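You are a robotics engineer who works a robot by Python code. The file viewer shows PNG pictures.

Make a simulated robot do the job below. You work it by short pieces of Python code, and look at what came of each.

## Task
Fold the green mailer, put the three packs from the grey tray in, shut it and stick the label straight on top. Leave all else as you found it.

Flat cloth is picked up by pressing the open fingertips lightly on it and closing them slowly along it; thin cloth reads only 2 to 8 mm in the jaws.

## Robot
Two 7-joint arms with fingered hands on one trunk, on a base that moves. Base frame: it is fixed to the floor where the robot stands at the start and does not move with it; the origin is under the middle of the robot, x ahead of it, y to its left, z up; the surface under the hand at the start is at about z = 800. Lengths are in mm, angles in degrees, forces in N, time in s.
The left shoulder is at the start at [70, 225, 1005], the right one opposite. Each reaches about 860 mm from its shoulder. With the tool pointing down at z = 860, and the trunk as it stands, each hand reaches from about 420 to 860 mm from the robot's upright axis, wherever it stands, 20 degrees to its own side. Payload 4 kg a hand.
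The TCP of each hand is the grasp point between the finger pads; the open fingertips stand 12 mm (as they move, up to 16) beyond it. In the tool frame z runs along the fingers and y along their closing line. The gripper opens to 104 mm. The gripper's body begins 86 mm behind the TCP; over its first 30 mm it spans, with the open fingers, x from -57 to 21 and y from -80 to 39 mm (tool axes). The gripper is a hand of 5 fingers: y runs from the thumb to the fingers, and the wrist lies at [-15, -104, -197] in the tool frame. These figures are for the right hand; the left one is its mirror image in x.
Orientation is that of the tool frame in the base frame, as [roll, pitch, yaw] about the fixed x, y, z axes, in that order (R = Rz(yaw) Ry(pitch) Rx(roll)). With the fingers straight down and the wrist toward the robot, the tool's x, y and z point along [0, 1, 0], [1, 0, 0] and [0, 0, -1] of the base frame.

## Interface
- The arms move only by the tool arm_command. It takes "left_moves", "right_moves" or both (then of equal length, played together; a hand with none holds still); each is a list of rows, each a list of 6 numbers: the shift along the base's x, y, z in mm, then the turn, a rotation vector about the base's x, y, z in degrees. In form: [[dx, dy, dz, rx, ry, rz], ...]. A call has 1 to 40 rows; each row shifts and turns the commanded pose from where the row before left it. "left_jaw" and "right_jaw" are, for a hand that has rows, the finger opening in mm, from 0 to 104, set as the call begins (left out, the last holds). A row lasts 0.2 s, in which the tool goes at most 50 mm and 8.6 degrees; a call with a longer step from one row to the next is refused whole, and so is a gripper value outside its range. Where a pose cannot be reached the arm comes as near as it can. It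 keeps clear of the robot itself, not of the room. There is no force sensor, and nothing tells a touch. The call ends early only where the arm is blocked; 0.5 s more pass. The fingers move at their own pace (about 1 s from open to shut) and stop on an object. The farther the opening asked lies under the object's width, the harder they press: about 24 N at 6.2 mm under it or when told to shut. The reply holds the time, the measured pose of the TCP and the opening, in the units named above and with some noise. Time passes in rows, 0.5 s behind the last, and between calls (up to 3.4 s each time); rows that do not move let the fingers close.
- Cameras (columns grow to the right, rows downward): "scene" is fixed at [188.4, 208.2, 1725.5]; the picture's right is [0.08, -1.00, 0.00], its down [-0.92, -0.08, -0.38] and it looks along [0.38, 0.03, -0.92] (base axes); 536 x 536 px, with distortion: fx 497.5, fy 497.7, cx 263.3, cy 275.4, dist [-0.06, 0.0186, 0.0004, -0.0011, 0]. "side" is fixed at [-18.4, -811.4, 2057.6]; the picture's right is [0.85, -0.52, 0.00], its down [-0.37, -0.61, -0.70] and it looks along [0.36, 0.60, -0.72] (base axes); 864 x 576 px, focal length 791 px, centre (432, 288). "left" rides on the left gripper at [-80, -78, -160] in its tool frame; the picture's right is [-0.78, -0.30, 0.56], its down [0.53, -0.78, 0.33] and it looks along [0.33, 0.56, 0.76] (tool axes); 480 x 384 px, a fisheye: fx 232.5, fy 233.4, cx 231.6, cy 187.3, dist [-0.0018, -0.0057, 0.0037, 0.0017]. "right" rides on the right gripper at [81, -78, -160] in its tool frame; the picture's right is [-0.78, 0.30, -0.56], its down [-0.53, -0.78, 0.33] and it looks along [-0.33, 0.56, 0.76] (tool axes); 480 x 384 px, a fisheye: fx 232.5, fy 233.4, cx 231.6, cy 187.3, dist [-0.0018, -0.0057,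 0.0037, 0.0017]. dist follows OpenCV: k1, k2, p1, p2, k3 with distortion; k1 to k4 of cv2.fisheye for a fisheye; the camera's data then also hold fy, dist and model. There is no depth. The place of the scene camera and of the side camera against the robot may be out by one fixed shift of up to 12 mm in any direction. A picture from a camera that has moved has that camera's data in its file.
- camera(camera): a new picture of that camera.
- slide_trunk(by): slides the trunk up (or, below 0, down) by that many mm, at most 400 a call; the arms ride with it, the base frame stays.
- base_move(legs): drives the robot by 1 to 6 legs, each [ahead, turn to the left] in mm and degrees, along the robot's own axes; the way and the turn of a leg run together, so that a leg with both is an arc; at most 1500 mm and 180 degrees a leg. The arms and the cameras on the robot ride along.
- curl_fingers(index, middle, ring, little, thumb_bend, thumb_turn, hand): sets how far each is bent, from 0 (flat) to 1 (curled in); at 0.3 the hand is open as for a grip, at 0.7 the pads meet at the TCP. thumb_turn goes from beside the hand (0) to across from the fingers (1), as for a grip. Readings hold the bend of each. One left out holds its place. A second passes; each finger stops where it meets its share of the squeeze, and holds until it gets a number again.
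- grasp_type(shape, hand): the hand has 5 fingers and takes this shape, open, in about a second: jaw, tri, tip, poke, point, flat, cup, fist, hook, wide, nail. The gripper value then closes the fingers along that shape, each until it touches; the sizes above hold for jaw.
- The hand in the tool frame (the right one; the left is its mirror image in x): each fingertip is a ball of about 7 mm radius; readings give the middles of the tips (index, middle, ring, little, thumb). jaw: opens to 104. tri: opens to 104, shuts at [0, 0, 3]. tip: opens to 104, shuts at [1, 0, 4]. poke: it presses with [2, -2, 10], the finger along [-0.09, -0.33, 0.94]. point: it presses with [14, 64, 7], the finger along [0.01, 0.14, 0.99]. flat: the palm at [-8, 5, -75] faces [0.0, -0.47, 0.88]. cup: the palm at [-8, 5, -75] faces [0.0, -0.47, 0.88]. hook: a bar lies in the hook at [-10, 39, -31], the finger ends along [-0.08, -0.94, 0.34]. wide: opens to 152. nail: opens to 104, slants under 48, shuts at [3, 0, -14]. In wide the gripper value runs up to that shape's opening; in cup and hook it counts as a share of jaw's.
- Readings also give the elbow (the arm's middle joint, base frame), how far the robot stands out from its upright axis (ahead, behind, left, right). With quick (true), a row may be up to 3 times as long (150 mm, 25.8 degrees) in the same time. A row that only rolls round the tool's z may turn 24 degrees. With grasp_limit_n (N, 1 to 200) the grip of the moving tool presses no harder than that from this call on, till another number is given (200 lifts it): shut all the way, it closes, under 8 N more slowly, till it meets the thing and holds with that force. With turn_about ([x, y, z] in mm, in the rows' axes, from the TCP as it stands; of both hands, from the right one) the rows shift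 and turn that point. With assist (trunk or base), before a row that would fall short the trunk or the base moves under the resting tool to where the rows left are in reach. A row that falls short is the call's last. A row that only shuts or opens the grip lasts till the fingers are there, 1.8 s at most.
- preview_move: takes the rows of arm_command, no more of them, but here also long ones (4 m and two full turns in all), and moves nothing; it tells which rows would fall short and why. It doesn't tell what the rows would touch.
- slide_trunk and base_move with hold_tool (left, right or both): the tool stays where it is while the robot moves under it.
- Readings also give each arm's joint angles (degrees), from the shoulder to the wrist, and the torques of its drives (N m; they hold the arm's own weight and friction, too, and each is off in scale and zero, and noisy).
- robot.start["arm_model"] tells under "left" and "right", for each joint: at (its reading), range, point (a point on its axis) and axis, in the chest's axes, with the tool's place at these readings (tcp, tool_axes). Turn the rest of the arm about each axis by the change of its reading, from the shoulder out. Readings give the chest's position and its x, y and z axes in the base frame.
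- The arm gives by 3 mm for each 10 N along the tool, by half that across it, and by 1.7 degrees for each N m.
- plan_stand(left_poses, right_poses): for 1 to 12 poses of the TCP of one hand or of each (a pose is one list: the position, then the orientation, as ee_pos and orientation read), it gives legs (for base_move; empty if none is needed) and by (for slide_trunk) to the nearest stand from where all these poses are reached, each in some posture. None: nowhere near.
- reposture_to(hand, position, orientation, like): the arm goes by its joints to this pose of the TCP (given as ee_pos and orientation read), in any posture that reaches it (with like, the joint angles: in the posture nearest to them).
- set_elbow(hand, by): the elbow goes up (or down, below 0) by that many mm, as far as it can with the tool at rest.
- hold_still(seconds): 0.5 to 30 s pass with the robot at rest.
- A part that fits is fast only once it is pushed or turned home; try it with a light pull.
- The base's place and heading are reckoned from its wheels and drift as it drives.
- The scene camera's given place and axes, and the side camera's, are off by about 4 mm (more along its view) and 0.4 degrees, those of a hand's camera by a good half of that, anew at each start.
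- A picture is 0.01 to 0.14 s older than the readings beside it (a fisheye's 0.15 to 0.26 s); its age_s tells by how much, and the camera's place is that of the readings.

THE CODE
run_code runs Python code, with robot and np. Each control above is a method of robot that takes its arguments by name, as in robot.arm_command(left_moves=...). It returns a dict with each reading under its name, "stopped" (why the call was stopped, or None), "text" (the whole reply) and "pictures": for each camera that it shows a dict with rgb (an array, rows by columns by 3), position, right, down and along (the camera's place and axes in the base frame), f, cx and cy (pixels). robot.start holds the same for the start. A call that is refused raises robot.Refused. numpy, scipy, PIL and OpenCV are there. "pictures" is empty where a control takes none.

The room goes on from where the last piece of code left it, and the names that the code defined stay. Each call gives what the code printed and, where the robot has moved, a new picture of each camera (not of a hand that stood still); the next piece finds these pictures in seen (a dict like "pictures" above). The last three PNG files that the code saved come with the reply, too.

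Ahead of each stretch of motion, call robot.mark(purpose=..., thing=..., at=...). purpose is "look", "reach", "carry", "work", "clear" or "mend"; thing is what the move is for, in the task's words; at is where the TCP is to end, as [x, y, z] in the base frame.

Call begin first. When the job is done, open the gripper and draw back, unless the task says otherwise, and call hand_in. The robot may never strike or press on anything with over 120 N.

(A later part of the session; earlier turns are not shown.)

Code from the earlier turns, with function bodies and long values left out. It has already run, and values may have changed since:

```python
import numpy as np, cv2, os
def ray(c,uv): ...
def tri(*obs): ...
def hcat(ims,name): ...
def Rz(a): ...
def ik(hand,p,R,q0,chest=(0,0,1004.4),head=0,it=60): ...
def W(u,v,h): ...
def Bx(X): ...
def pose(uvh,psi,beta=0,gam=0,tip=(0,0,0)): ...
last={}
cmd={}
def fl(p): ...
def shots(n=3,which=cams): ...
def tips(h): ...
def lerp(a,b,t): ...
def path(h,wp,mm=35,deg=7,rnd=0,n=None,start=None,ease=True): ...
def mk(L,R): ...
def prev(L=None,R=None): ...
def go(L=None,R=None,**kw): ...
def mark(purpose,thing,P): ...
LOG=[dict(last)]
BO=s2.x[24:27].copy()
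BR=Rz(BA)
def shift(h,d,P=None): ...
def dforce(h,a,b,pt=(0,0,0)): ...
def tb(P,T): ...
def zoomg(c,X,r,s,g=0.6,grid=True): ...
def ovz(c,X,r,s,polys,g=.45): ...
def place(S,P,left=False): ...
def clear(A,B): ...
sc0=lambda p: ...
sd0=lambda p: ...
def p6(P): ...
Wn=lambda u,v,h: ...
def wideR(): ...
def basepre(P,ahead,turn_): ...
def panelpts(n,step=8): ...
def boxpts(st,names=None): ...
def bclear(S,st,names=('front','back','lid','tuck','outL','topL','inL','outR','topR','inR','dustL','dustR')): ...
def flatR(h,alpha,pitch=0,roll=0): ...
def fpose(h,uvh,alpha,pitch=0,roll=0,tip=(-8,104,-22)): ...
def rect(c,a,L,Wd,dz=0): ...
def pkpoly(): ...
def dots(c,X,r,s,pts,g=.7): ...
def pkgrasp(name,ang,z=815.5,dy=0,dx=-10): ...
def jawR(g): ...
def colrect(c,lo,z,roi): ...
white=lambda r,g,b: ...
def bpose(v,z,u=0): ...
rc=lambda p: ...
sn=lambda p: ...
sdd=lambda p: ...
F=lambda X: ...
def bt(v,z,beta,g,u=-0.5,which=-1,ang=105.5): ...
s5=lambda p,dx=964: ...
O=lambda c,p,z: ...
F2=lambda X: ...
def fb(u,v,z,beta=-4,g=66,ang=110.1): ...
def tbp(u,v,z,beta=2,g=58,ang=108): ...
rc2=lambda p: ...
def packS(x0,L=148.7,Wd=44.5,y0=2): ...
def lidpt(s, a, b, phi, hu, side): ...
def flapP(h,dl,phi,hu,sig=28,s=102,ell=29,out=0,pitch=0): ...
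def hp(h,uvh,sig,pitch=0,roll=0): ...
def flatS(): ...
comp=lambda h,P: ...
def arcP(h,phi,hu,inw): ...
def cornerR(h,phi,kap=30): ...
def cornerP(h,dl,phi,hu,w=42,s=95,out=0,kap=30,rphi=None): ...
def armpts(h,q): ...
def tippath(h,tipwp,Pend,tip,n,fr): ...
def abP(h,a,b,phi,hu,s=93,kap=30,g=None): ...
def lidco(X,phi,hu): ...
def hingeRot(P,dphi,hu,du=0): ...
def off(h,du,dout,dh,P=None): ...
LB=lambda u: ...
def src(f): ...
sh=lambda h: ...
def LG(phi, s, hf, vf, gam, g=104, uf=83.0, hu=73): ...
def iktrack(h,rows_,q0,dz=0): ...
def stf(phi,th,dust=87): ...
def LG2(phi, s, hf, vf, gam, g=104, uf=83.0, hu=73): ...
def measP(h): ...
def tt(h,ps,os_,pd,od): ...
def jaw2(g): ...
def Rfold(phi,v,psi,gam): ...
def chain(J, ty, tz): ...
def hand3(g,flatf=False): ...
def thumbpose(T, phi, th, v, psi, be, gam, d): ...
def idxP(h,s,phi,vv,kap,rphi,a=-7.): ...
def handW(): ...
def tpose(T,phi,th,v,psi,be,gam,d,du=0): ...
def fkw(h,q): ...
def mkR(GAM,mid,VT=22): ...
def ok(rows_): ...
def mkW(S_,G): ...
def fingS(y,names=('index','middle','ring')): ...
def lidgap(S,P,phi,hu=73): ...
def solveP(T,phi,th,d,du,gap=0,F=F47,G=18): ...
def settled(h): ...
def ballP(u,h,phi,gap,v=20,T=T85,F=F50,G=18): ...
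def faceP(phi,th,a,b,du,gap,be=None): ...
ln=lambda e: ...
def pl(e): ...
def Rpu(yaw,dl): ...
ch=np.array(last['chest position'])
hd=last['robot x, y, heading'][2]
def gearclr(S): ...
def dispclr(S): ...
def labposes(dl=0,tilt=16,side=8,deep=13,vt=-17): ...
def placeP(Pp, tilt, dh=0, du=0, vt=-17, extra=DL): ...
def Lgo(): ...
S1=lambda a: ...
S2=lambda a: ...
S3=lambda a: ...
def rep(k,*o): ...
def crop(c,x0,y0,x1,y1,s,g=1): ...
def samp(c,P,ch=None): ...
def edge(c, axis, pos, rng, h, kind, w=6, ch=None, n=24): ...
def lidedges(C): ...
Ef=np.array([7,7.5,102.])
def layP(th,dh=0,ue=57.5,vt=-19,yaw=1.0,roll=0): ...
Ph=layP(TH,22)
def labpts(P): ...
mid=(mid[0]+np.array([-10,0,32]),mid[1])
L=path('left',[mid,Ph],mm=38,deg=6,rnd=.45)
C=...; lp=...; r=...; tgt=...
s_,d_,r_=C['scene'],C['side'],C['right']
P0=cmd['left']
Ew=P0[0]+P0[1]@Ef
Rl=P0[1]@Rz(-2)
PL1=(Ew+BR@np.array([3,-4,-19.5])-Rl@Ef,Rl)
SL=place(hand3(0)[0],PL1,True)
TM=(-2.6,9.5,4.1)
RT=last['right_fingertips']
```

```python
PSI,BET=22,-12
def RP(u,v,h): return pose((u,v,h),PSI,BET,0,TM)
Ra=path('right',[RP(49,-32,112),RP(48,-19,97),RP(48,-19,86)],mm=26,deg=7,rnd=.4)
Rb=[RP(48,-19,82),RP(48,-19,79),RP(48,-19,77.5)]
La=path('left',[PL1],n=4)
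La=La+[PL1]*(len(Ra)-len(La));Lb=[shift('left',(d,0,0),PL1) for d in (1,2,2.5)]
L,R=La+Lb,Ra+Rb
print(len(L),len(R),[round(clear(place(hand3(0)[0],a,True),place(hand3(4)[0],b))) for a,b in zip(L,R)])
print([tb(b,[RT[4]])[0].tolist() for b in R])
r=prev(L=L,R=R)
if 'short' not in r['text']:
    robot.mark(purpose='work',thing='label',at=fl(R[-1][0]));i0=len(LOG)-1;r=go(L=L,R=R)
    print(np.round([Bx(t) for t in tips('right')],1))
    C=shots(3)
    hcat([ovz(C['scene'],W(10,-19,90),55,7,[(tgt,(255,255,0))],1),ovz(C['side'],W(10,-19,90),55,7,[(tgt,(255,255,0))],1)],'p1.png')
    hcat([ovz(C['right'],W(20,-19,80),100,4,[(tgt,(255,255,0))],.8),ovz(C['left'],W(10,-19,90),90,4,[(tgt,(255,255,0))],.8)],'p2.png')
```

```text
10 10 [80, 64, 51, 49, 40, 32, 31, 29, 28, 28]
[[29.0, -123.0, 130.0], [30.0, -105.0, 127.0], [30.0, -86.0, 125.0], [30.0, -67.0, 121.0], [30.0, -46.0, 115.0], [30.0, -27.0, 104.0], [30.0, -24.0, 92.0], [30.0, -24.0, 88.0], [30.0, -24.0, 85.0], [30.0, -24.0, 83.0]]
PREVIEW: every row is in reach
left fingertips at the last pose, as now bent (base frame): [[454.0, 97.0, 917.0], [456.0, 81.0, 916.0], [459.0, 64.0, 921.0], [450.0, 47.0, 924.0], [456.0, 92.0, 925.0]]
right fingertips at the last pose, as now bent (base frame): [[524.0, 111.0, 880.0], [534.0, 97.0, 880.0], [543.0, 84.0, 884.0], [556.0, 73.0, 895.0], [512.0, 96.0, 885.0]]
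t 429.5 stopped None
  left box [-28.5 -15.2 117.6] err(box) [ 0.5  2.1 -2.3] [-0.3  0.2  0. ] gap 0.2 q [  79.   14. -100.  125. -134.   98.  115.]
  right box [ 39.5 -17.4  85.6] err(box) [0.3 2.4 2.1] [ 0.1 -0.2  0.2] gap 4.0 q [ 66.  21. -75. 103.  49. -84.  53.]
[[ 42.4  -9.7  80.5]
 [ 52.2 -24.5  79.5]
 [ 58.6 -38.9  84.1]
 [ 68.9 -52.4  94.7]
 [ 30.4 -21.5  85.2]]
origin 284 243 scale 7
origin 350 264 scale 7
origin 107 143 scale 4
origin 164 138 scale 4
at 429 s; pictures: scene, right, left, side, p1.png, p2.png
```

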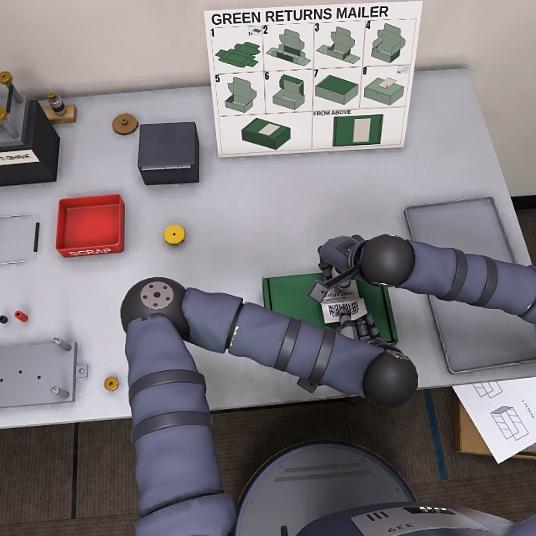

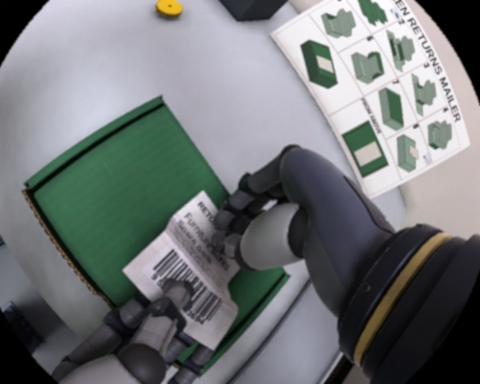

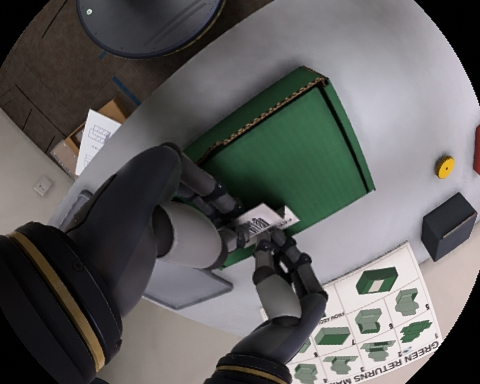

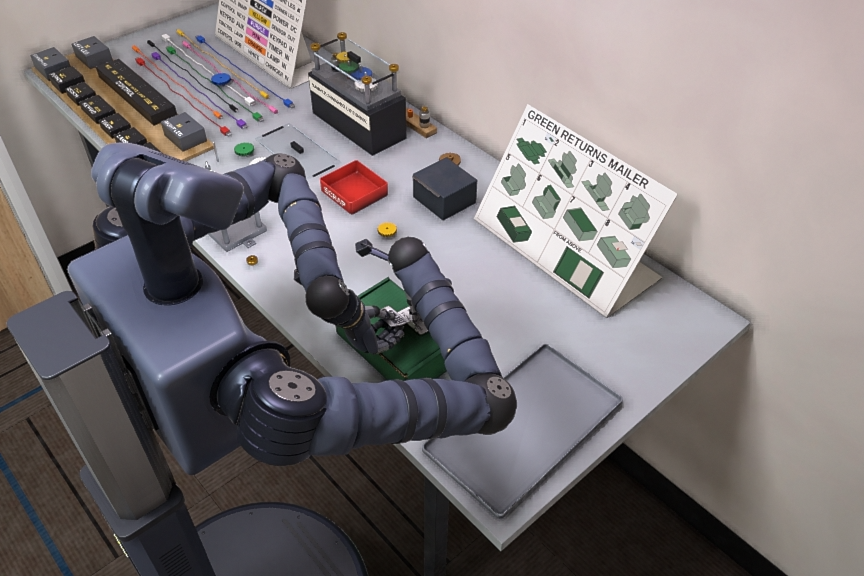

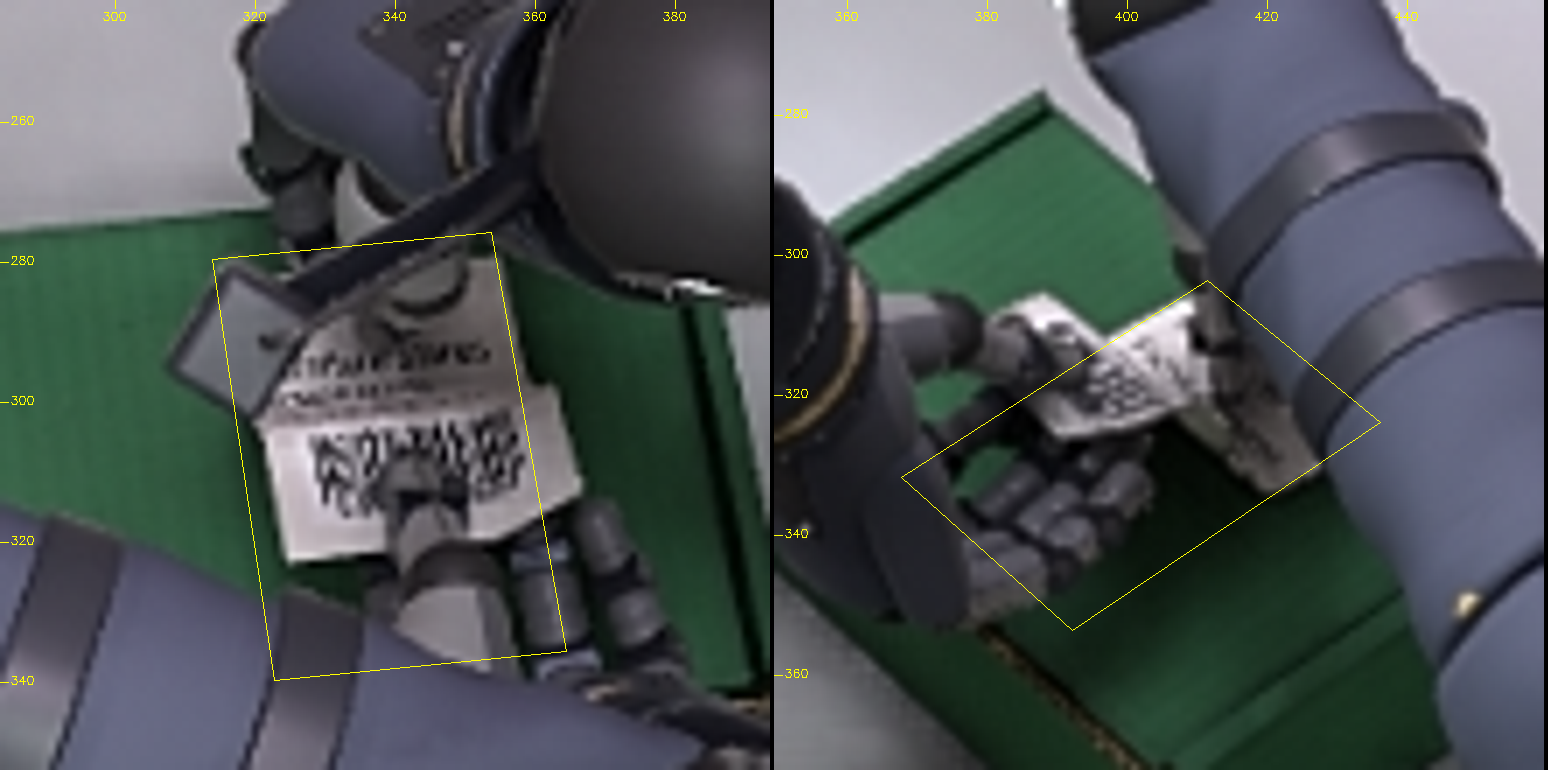

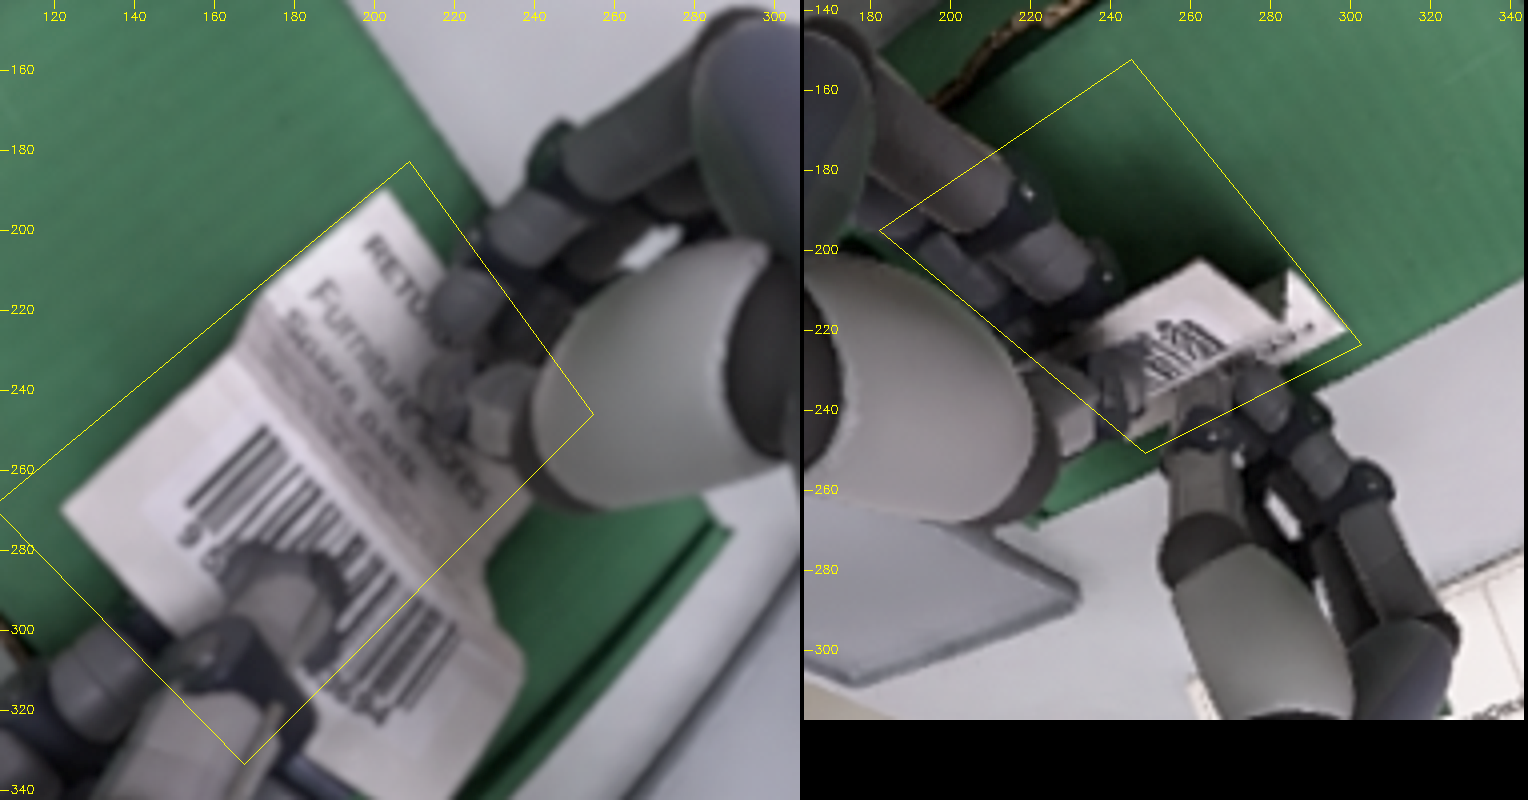

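```python
C=shots(4)
r_=C['right'];l_=C['left'];s_=C['scene'];d_=C['side']
def onh(c,uv,h):
    d=ray(c,uv);p=c['position'];t=(BO[2]+h-p[2])/d[2];return np.round(Bx(p+t*d),1)
print('right cam BL',onh(r_,(203.5,189.5),73),'2nd',onh(r_,(172,215.3),73))
print('left cam BL',onh(l_,((1347-804)/4+163.5,328/4+137.5),73),'2nd',onh(l_,((1288-804)/4+163.5,270/4+137.5),73))
for k in ['right','left']:
    c=C[k];print(k)
    print(' lid far ',edge(c,'u',71,(30,90),72.5,'up',7,(1,0,1)))
    print(' lid gapL',edge(c,'v',102,(-60,60),72.5,'dark',7))
    print(' lid near',edge(c,'u',-71,(30,90),72.5,'up',6,(-1,1,0)))
    print(' label left',edge(c,'v',16,(27,47),73,'down',6,(1,0,1),10))
    print(' label far',edge(c,'u',51,(0,13),73,'down',6,(1,0,1),8))
print('scene right edge',edge(s_,'v',-58,(25,46),73,'up',6,(1,0,1),10))
print(dforce('right',LOG[-2],LOG[-1]),dforce('left',LOG[-2],LOG[-1]))
hcat([zoomg(r_,W(35,0,73),45,10,.8),zoomg(l_,W(35,0,73),35,12,.8)],'p1.png')
hcat([zoomg(s_,W(25,-30,73),30,14,.8),zoomg(d_,W(25,-30,73),30,14,.7)],'p2.png')
```

```text
right cam BL [49.4 17.  73. ] 2nd [12.9 16.9 73. ]
left cam BL [47.7 18.3 73. ] 2nd [17.1 15.6 73. ]
right
 lid far  {'pos': 68.1, 'ang': 0.26, 'sd': 0.05, 'n': 24}
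 lid gapL {'pos': 101.4, 'ang': 0.69, 'sd': 0.06, 'n': 24}
 lid near {'pos': -72.6, 'ang': -5.24, 'sd': 1.21, 'n': 21}
 label left {'pos': 17.2, 'ang': 1.05, 'sd': 0.03, 'n': 10}
 label far {'pos': 48.9, 'ang': 0.02, 'sd': 0.02, 'n': 8}
left
 lid far  {'pos': 67.5, 'ang': -0.08, 'sd': 0.16, 'n': 23}
 lid gapL {'pos': 101.3, 'ang': 0.63, 'sd': 0.06, 'n': 24}
 lid near {'pos': -73.3, 'ang': 0.39, 'sd': 0.07, 'n': 24}
 label left {'pos': 17.4, 'ang': 2.91, 'sd': 0.11, 'n': 10}
 label far {'pos': 48.6, 'ang': -0.2, 'sd': 0.12, 'n': 8}
scene right edge {'pos': -58.0, 'ang': 2.15, 'sd': 0.17, 'n': 10}
(array([-0.8, -0.9, -1.2]), array([ 0.29, -3.18, -2.19, -0.47, -0.26, -0.99, -0.07])) (array([-1.9,  0.1,  3.5]), array([ 0.4 , -0.82,  0.55,  0.78, -0.25,  0.23,  0.06]))
origin 158 170 scale 10
origin 244 186 scale 12
origin 312 263 scale 14
origin 385 294 scale 14
at 429 s; pictures: p1.png, p2.png
```

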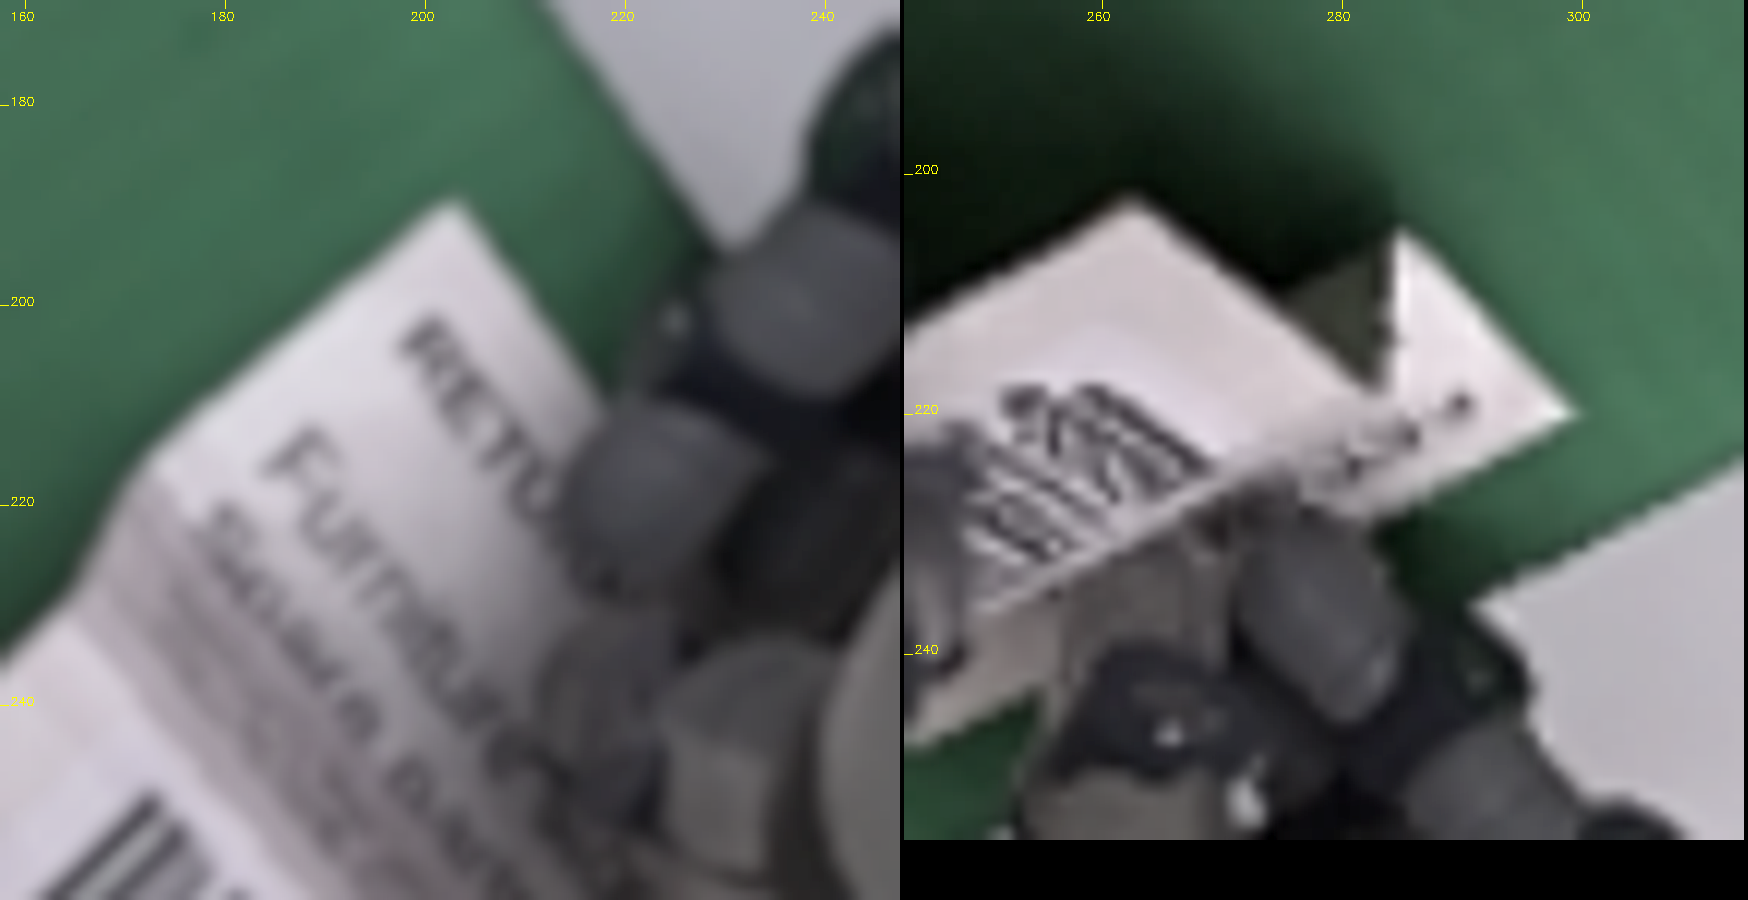

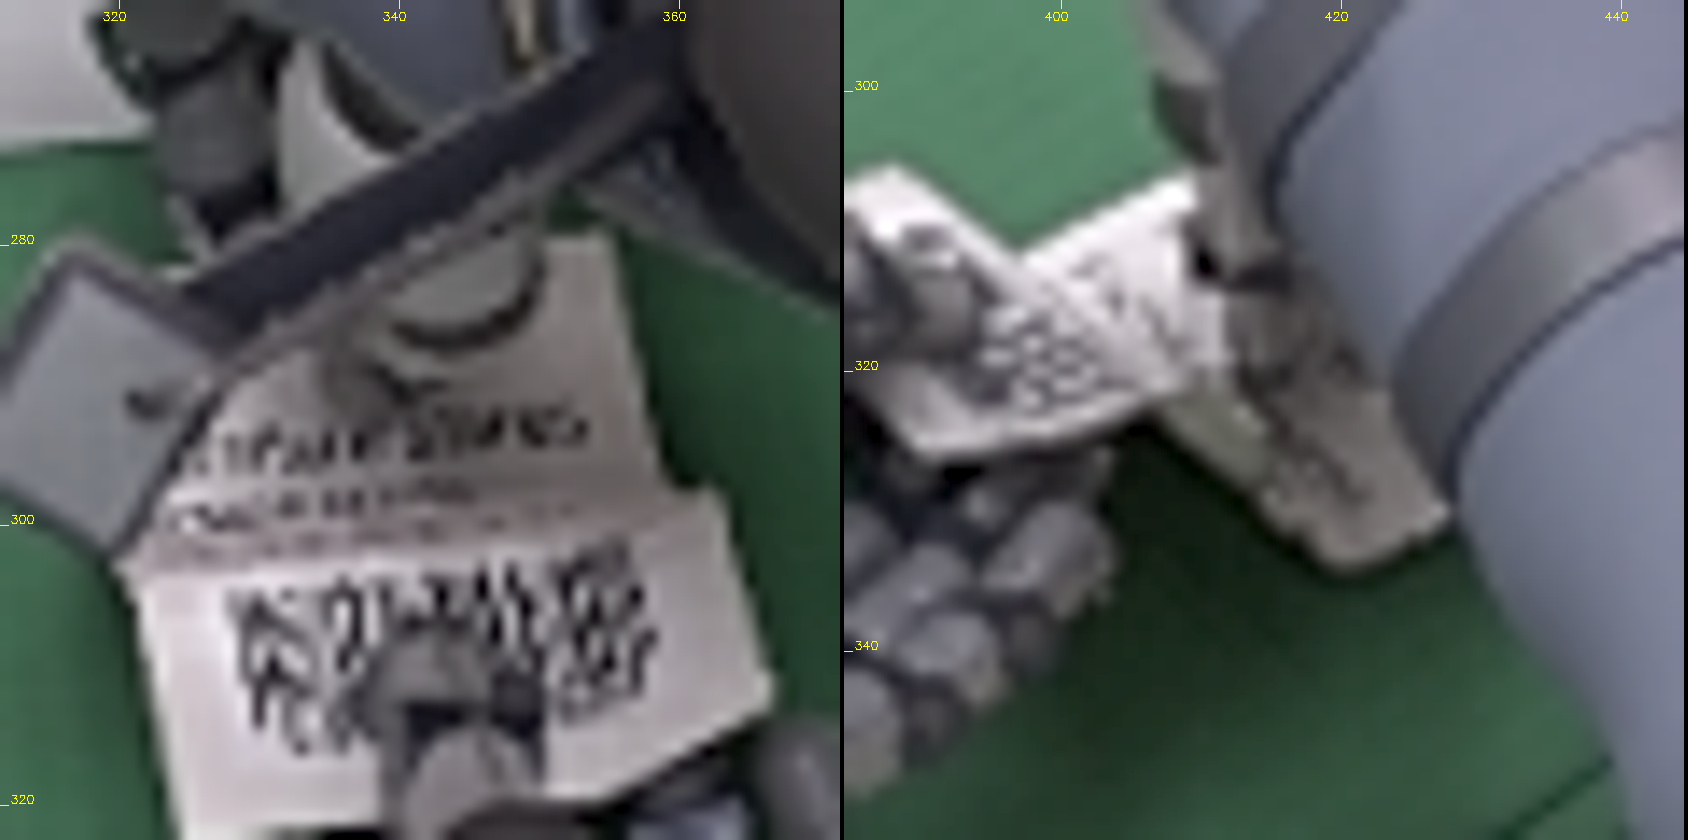

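```python
R=[RP(47.5,-19,75.8)]
robot.mark(purpose='work',thing='label',at=fl(R[-1][0]));r=go(R=R)
print(np.round([Bx(t) for t in tips('right')],1),dforce('right',LOG[-2],LOG[-1]))
L=[shift('left',(-1,0,1))]
mark('clear','label',L);r=go(L=L,left_jaw=22)
print(last['left_fingertips'])
C=shots(3)
hcat([ovz(C['scene'],W(10,-19,90),55,7,[(tgt,(255,255,0))],1),ovz(C['side'],W(10,-19,90),55,7,[(tgt,(255,255,0))],1)],'p1.png')
hcat([ovz(C['right'],W(0,-19,90),100,4,[(tgt,(255,255,0))],.8),ovz(C['left'],W(10,-19,90),90,4,[(tgt,(255,255,0))],.8)],'p2.png')
```

```text
t 430.2 stopped None
  left box [-28.7 -15.6 117.5] err(box) [ 0.2  1.8 -2.4] [-0.3  0.2  0. ] gap 0.2 q [  79.   14. -100.  125. -134.   98.  115.]
  right box [ 39.6 -17.8  85.3] err(box) [0.9 1.9 3.5] [ 0.1 -0.2 -0. ] gap 3.6 q [ 65.  21. -75. 103.  48. -84.  53.]
[[ 42.5 -10.2  80.2]
 [ 50.5 -24.5  79.7]
 [ 58.6 -39.3  83.8]
 [ 68.8 -52.9  94.4]
 [ 30.4 -21.9  84.9]] (array([-0.4,  1. , -2.7]), array([-1.33, -0.16, -1.15,  0.19,  0.15,  0.09,  0.08]))
t 430.9 stopped None
  left box [-30.3 -16.9 119.8] err(box) [-0.3  0.4 -1.1] [-0.3  0.2 -0.1] gap 5.9 q [  79.   13. -100.  125. -134.   98.  116.]
  right box [ 39.7 -17.6  85.7] err(box) [1.  2.1 3.9] [ 0.1 -0.2  0.1] gap 3.0 q [ 65.  21. -75. 103.  48. -84.  53.]
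[[-7.0, 6.8, 3.5], [9.9, 8.1, 2.4], [27.5, 3.9, 0.6], [43.5, 6.4, -12.1], [-0.1, -8.9, 1.6]]
origin 284 243 scale 7
origin 350 264 scale 7
origin 93 159 scale 4
origin 164 139 scale 4
at 432 s; pictures: scene, left, side, p1.png, p2.png
```

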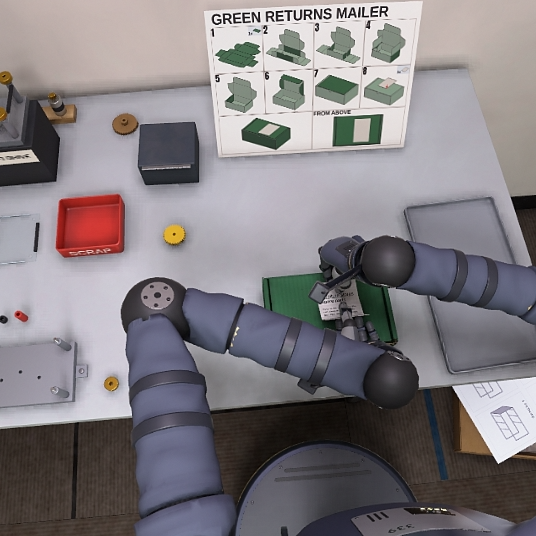

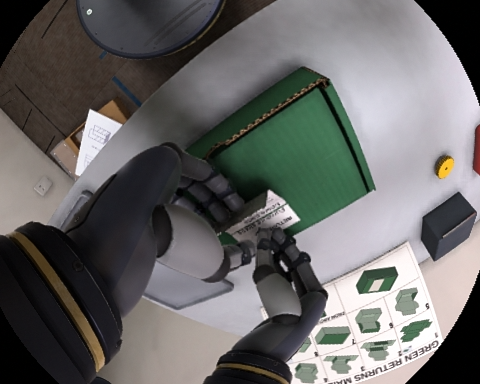

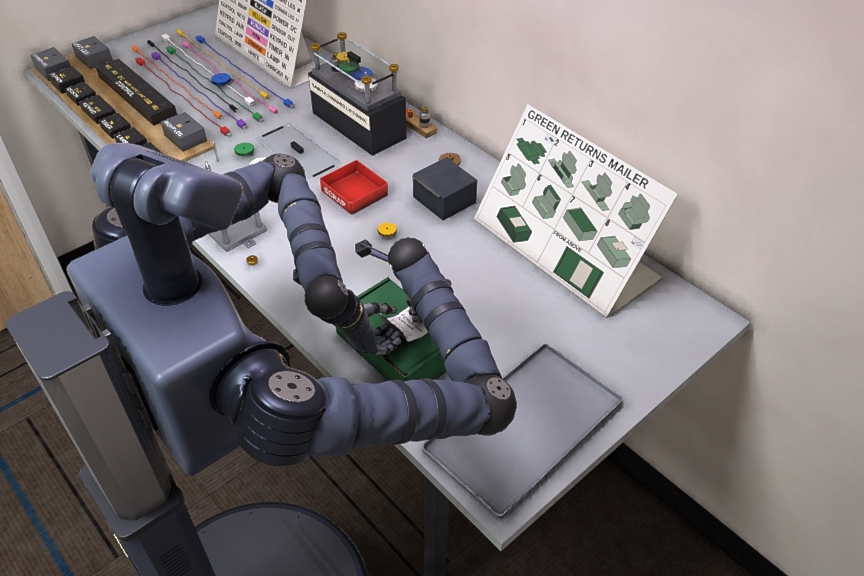

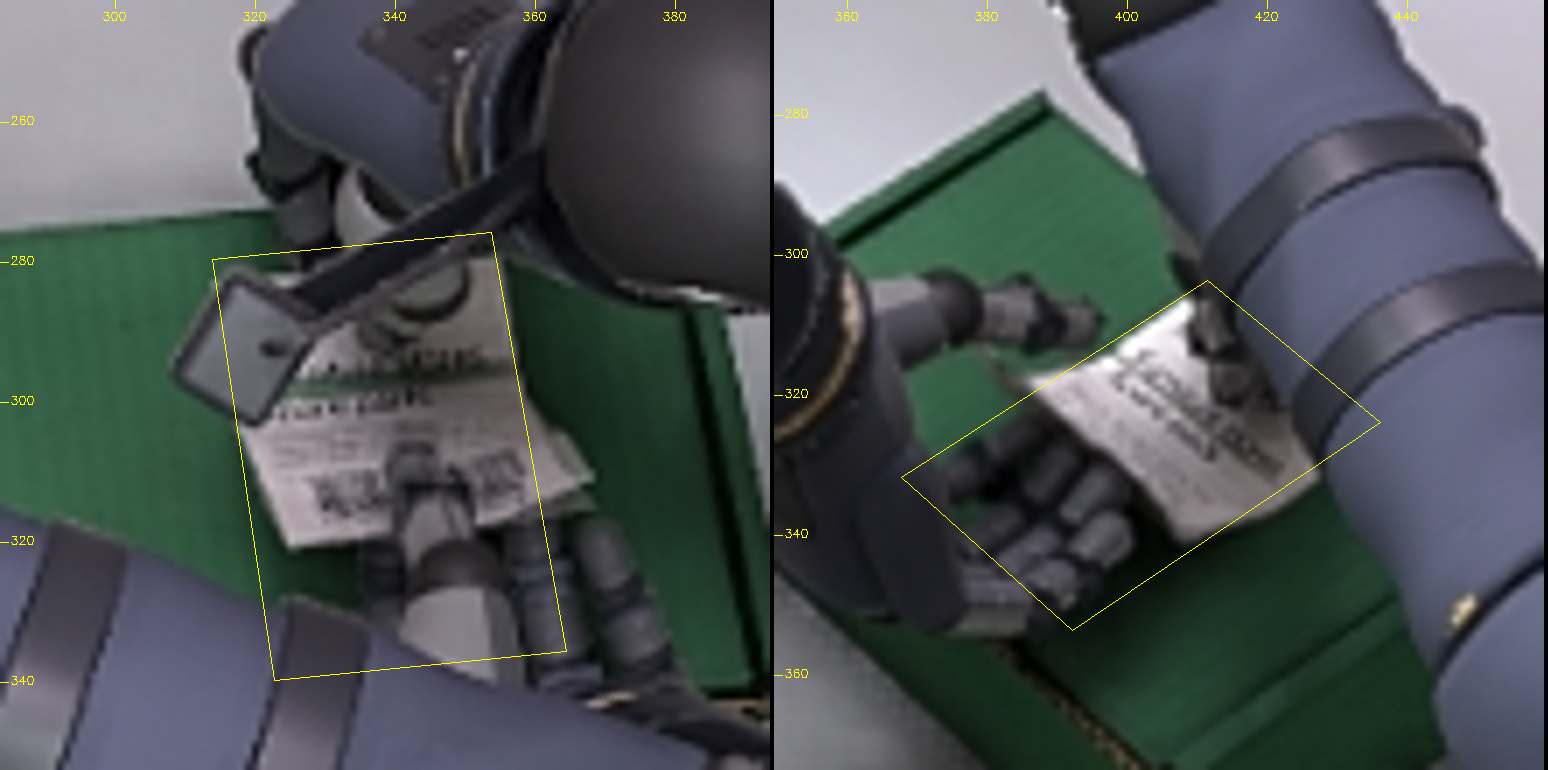

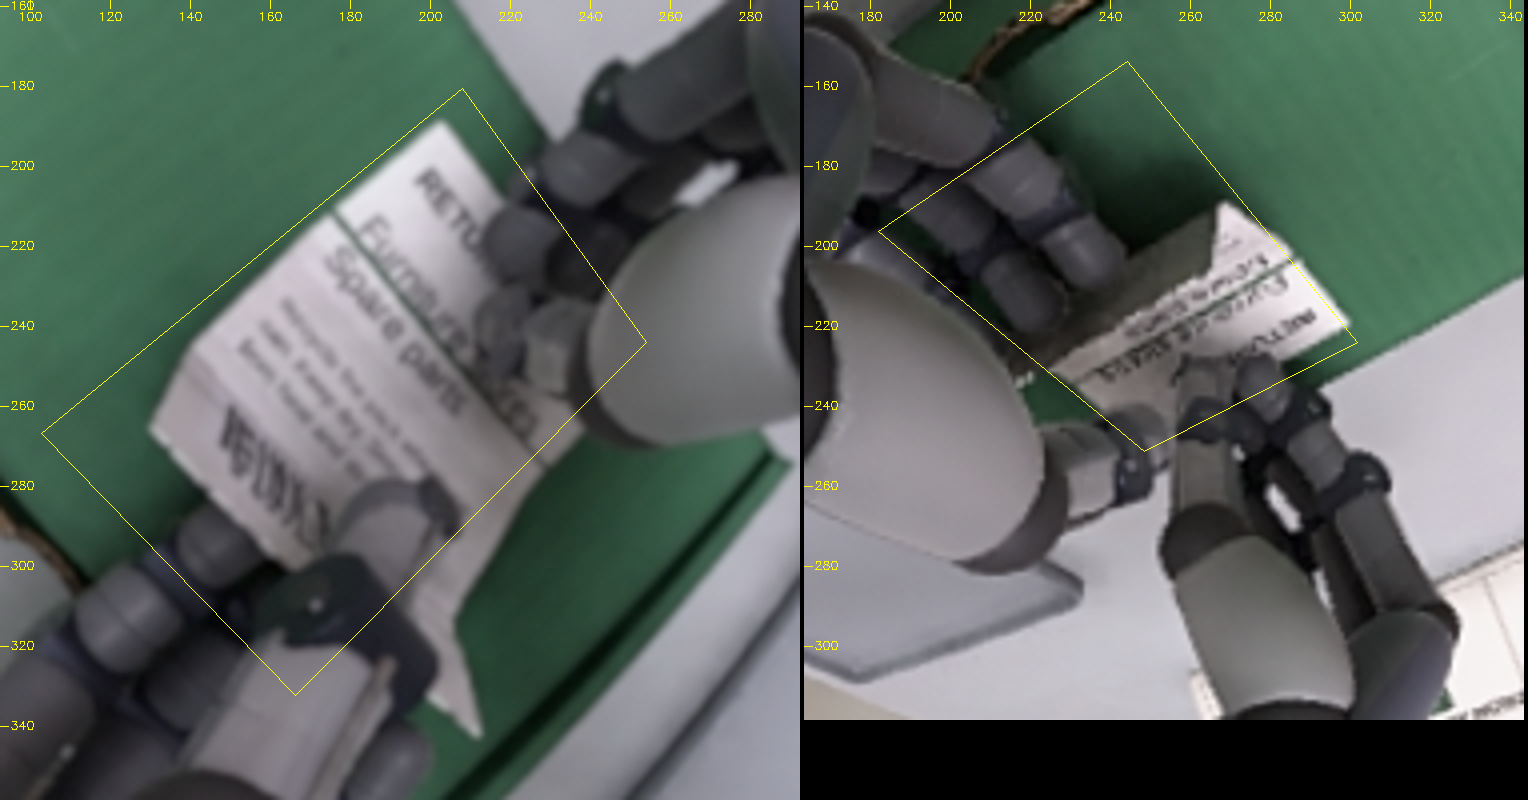

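```python
P0=cmd['left']
PLend=(W(-105,215,190),BR@Rz(5)@Rpu(0,25))
L=path('left',[shift('left',(-50,0,3),P0),shift('left',(-68,45,30),P0),PLend],mm=34,deg=6,rnd=.4)
SR=place(hand3(4)[0],cmd['right'])
for P in L:
    S=place(hand3(22)[0],P,True);print(np.round(Bx(P[0])),bclear(S,stf(0,90)),round(clear(S,SR)))
r=prev(L=L)
if 'short' not in r['text']:
    mark('clear','label',L);r=go(L=L,left_jaw=22)
    C=shots(3)
    hcat([ovz(C['scene'],W(0,-19,73),55,7,[(tgt,(255,255,0))],1),ovz(C['side'],W(0,-19,73),55,7,[(tgt,(255,255,0))],1)],'p1.png')
    hcat([ovz(C['right'],W(0,-19,73),100,4,[(tgt,(255,255,0))],.8),ovz(C['left'],W(0,-19,73),90,4,[(tgt,(255,255,0))],.8)],'p2.png')
```

```text
[-46. -17. 122.] (11, 'lid') 37
[-74.  -8. 129.] (26, 'lid') 65
[-91.  15. 141.] (46, 'lid') 74
[-95.  45. 150.] (55, 'lid') 68
[-98.  75. 159.] (64, 'lid') 71
[-100.  106.  166.] (72, 'lid') 83
[-102.  137.  174.] (79, 'outL') 100
[-103.  168.  180.] (92, 'outL') 118
[-104.  199.  187.] (110, 'outL') 134
[-105.  215.  190.] (120, 'outL') 144
PREVIEW: left hand would fall short: row 5, 6, 7, 8, 9, 10 (row 5: joint 4 at its end (1 is at the shoulder); short by 27.0 mm and 0.0 degrees; the last pose is in reach with the trunk moved by -200.0 mm; with assist the robot looks for a place from which the rows are in reach)
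left fingertips at the last pose, as now bent (base frame): [[329.0, 310.0, 971.0], [332.0, 293.0, 969.0], [336.0, 276.0, 974.0], [328.0, 259.0, 978.0], [345.0, 308.0, 1007.0]]
at 432 s; pictures: scene, side
```

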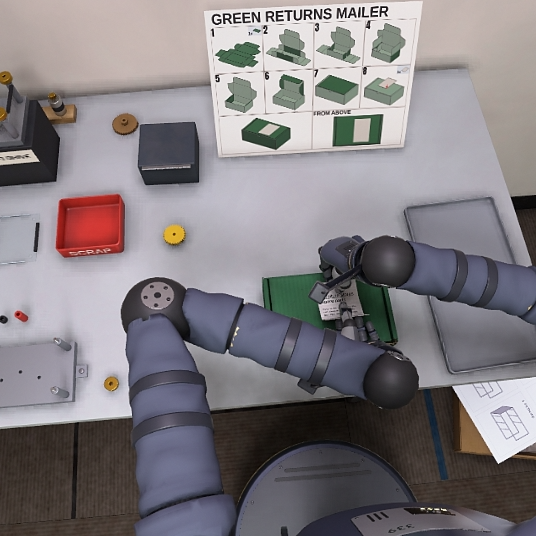

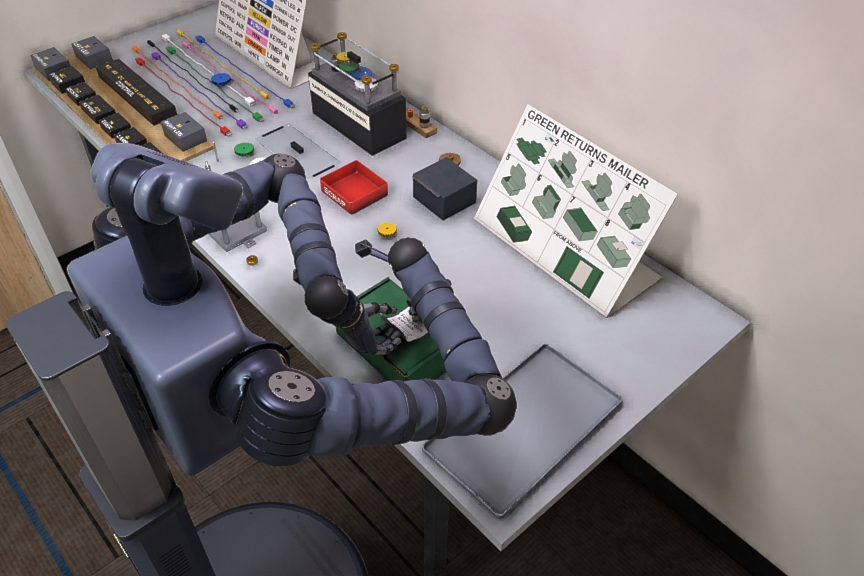

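```python
P0=cmd['left']
def LP(u,v,h,yaw,th): return (W(u,v,h),BR@Rz(yaw)@Rpu(0,th))
PLend=LP(-15,235,135,-18,22)
L=path('left',[shift('left',(-52,0,2),P0),LP(-78,60,128,-10,22),LP(-50,150,132,-18,22),PLend],mm=34,deg=6,rnd=.35)
for P in L:
    S=place(hand3(22)[0],P,True);print(np.round(Bx(P[0])),bclear(S,stf(0,90)),round(clear(S,SR)),round(gearclr(S)),round((S[0][:,2]-S[1]).min()))
r=prev(L=L)
if 'short' not in r['text']:
    mark('clear','label',L);r=go(L=L,left_jaw=22)
    C=shots(3)
    hcat([ovz(C['scene'],W(0,-19,73),55,7,[(tgt,(255,255,0))],1),ovz(C['side'],W(0,-19,73),55,7,[(tgt,(255,255,0))],1)],'p1.png')
    hcat([ovz(C['right'],W(0,-19,73),100,4,[(tgt,(255,255,0))],.8),ovz(C['left'],W(0,-19,73),90,4,[(tgt,(255,255,0))],.8)],'p2.png')
```

```text
[-47. -17. 122.] (11, 'lid') 37 373 883
[-73.  -2. 124.] (21, 'lid') 65 380 885
[-79.  30. 126.] (27, 'lid') 78 364 887
[-74.  62. 128.] (25, 'lid') 77 340 889
[-67.  95. 130.] (23, 'lid') 85 317 891
[-57. 126. 131.] (22, 'outL') 100 293 892
[-46. 158. 132.] (34, 'outL') 121 271 894
[-34. 189. 133.] (54, 'outL') 142 250 895
[-21. 220. 134.] (78, 'outL') 160 232 896
[-15. 235. 135.] (92, 'outL') 171 223 896
PREVIEW: left hand would fall short: row 4, 5, 6, 7, 8, 9 (row 4: joint 4 at its end (1 is at the shoulder); short by 9.0 mm and 1.0 degrees; another posture of the arm reaches the last pose; with assist the robot looks for a place from which the rows are in reach)
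left fingertips at the last pose, as now bent (base frame): [[416.0, 348.0, 916.0], [414.0, 331.0, 914.0], [410.0, 315.0, 919.0], [396.0, 301.0, 922.0], [429.0, 341.0, 953.0]]
at 432 s; pictures: scene, side
```

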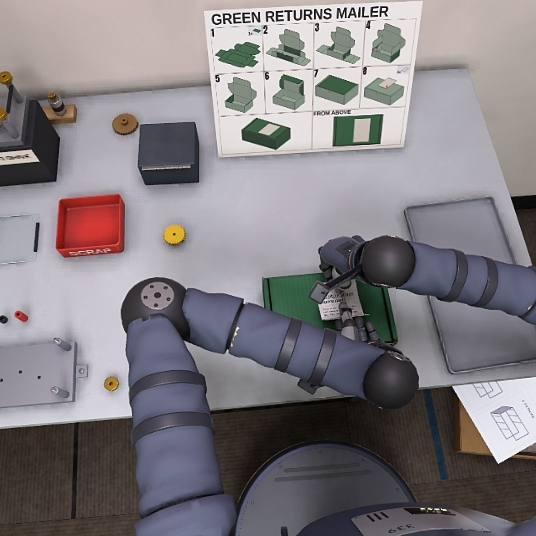

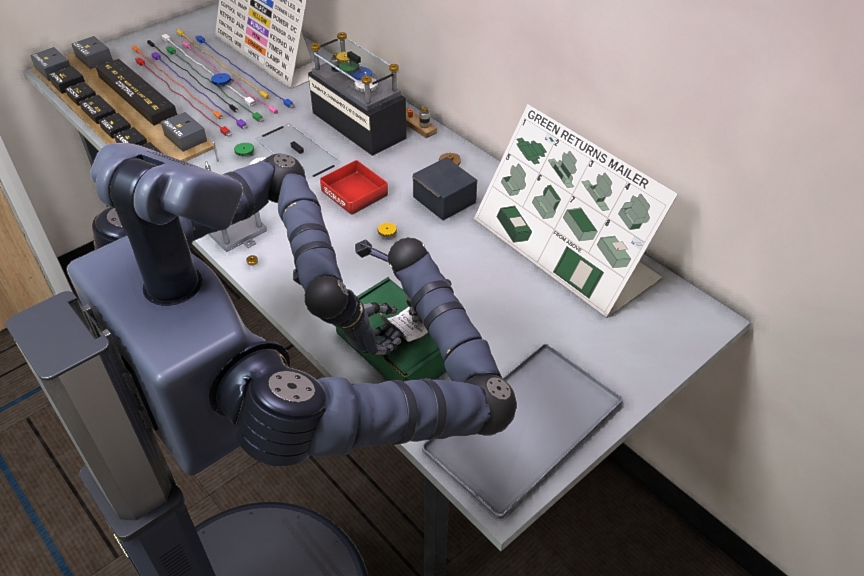

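```python
chest=np.array(ch) if np.ndim(ch) else None
print(ch,hd,[ (k,last[k]) for k in last if 'chest' in k])
def qs(L,h='left'):
    q=np.array(last[h+'_joint angles']);out=[]
    for P in L:
        q,e,a,_=ik(h,P[0],P[1],q,ch,hd);out.append((np.round(q).astype(int).tolist(),round(e,1)))
    return out
PLend=LP(85,245,140,-5,20)
L=path('left',[shift('left',(-50,0,2),P0),LP(-66,45,126,0,22),LP(-20,115,132,-3,22),PLend],mm=34,deg=6,rnd=.35)
for P,q in zip(L,qs(L)):
    S=place(hand3(22)[0],P,True);print(np.round(Bx(P[0])),bclear(S,stf(0,90)),round(clear(S,SR)),round(gearclr(S)),q)
r=robot.preview_move(**mk(L,None));print(r['text'][:300])
```

```text
[  30.5   13.1 1184.4] 9.8 [('chest position', [28.9, 12.7, 1182.3]), ('chest axes', [[0.9861, 0.1661, 0.0008], [-0.1661, 0.9861, 0.0001], [-0.0008, -0.0003, 1.0]])]
[-46. -17. 122.] (11, 'lid') 37 372 ([93, 8, -111, 127, -127, 89, 128], np.float64(0.0))
[-71.  -3. 123.] (19, 'lid') 63 379 ([94, 8, -112, 132, -127, 90, 133], np.float64(0.0))
[-69.  27. 125.] (19, 'lid') 71 358 ([94, 14, -114, 137, -129, 90, 130], np.float64(0.0))
[-56.  56. 127.] (17, 'lid') 66 331 ([93, 22, -113, 139, -132, 89, 123], np.float64(0.0))
[-41.  83. 129.] (18, 'lid') 66 304 ([91, 31, -112, 140, -135, 88, 115], np.float64(0.0))
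[-22. 109. 131.] (17, 'topL') 61 276 ([88, 39, -109, 140, -137, 86, 105], np.float64(0.0))
[ -3. 134. 133.] (23, 'outL') 62 249 ([85, 47, -105, 139, -137, 83, 96], np.float64(0.0))
[ 16. 159. 135.] (33, 'outL') 69 222 ([82, 53, -100, 137, -137, 80, 88], np.float64(0.0))
[ 36. 184. 136.] (47, 'outL') 83 197 ([80, 58, -96, 134, -136, 76, 80], np.float64(0.0))
[ 55. 208. 138.] (65, 'outL') 102 174 ([77, 62, -92, 131, -135, 72, 73], np.float64(0.0))
[ 75. 233. 139.] (86, 'outL') 124 153 ([75, 65, -89, 127, -132, 68, 66], np.float64(0.0))
[ 85. 245. 140.] (97, 'outL') 135 144 ([74, 66, -87, 125, -131, 67, 63], np.float64(0.0))
every row is in reach
left fingertips at the last pose, as now bent (base frame): [[512.0, 376.0, 921.0], [513.0, 359.0, 919.0], [514.0, 342.0, 924.0], [502.0, 326.0, 927.0], [525.0, 371.0, 958.0]]
at 432 s; pictures: scene, side
```

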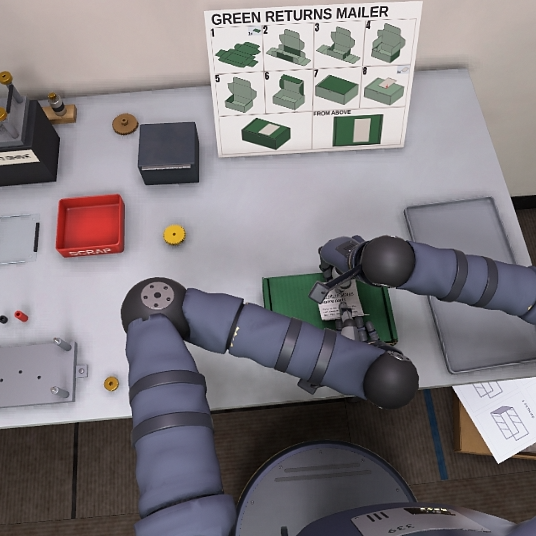

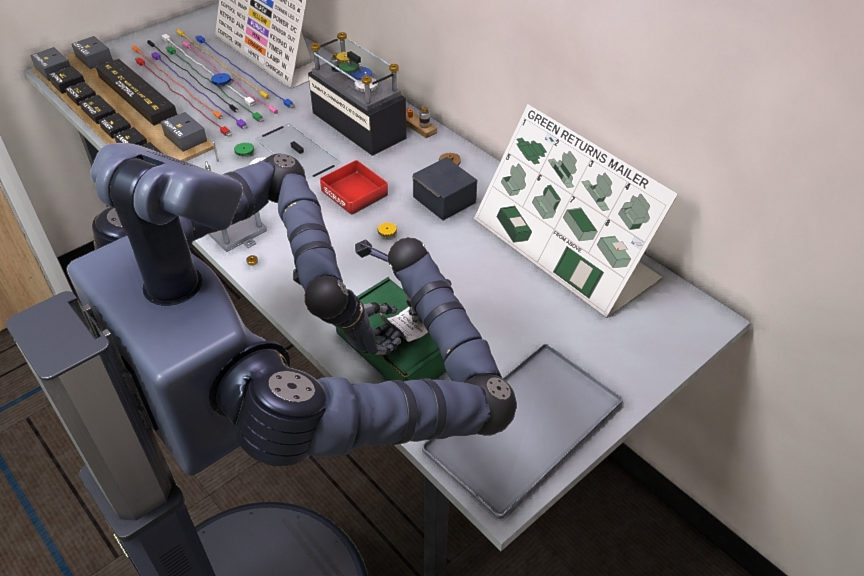

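```python
La=[shift('left',(-d,0,d*.04),P0) for d in (10,26,43)]
PLend=LP(85,255,145,-5,20)
L=La+path('left',[shift('left',(-52,12,3),P0),LP(-66,50,127,0,22),LP(-20,120,134,-3,22),PLend],mm=36,deg=6,rnd=.35,start=La[-1])
r=prev(L=L)
if 'short' not in r['text']:
    mark('clear','label',L);r=go(L=L,left_jaw=22)
    C=shots(3)
    hcat([ovz(C['scene'],W(0,-19,73),55,7,[(tgt,(255,255,0))],1),ovz(C['side'],W(0,-19,73),55,7,[(tgt,(255,255,0))],1)],'p1.png')
    hcat([ovz(C['right'],W(0,-19,73),100,4,[(tgt,(255,255,0))],.8)],'p2.png')
```

```text
PREVIEW: every row is in reach
left fingertips at the last pose, as now bent (base frame): [[510.0, 385.0, 926.0], [511.0, 368.0, 924.0], [512.0, 351.0, 929.0], [500.0, 335.0, 932.0], [523.0, 381.0, 963.0]]
t 435.4 stopped None
  left box [ 84.5 255.4 142. ] err(box) [-0.5  0.4 -3. ] [-0.4  0.1  0.3] gap 22.7 q [  92.   67. -108.  125. -129.   60.   67.]
  right box [ 39.3 -17.7  85.6] err(box) [0.6 2.1 3.8] [ 0.1 -0.2  0.2] gap 3.5 q [ 65.  21. -76. 103.  48. -84.  53.]
origin 283 251 scale 7
origin 347 272 scale 7
origin 86 156 scale 4
at 435 s; pictures: scene, left, side, p1.png, p2.png
```

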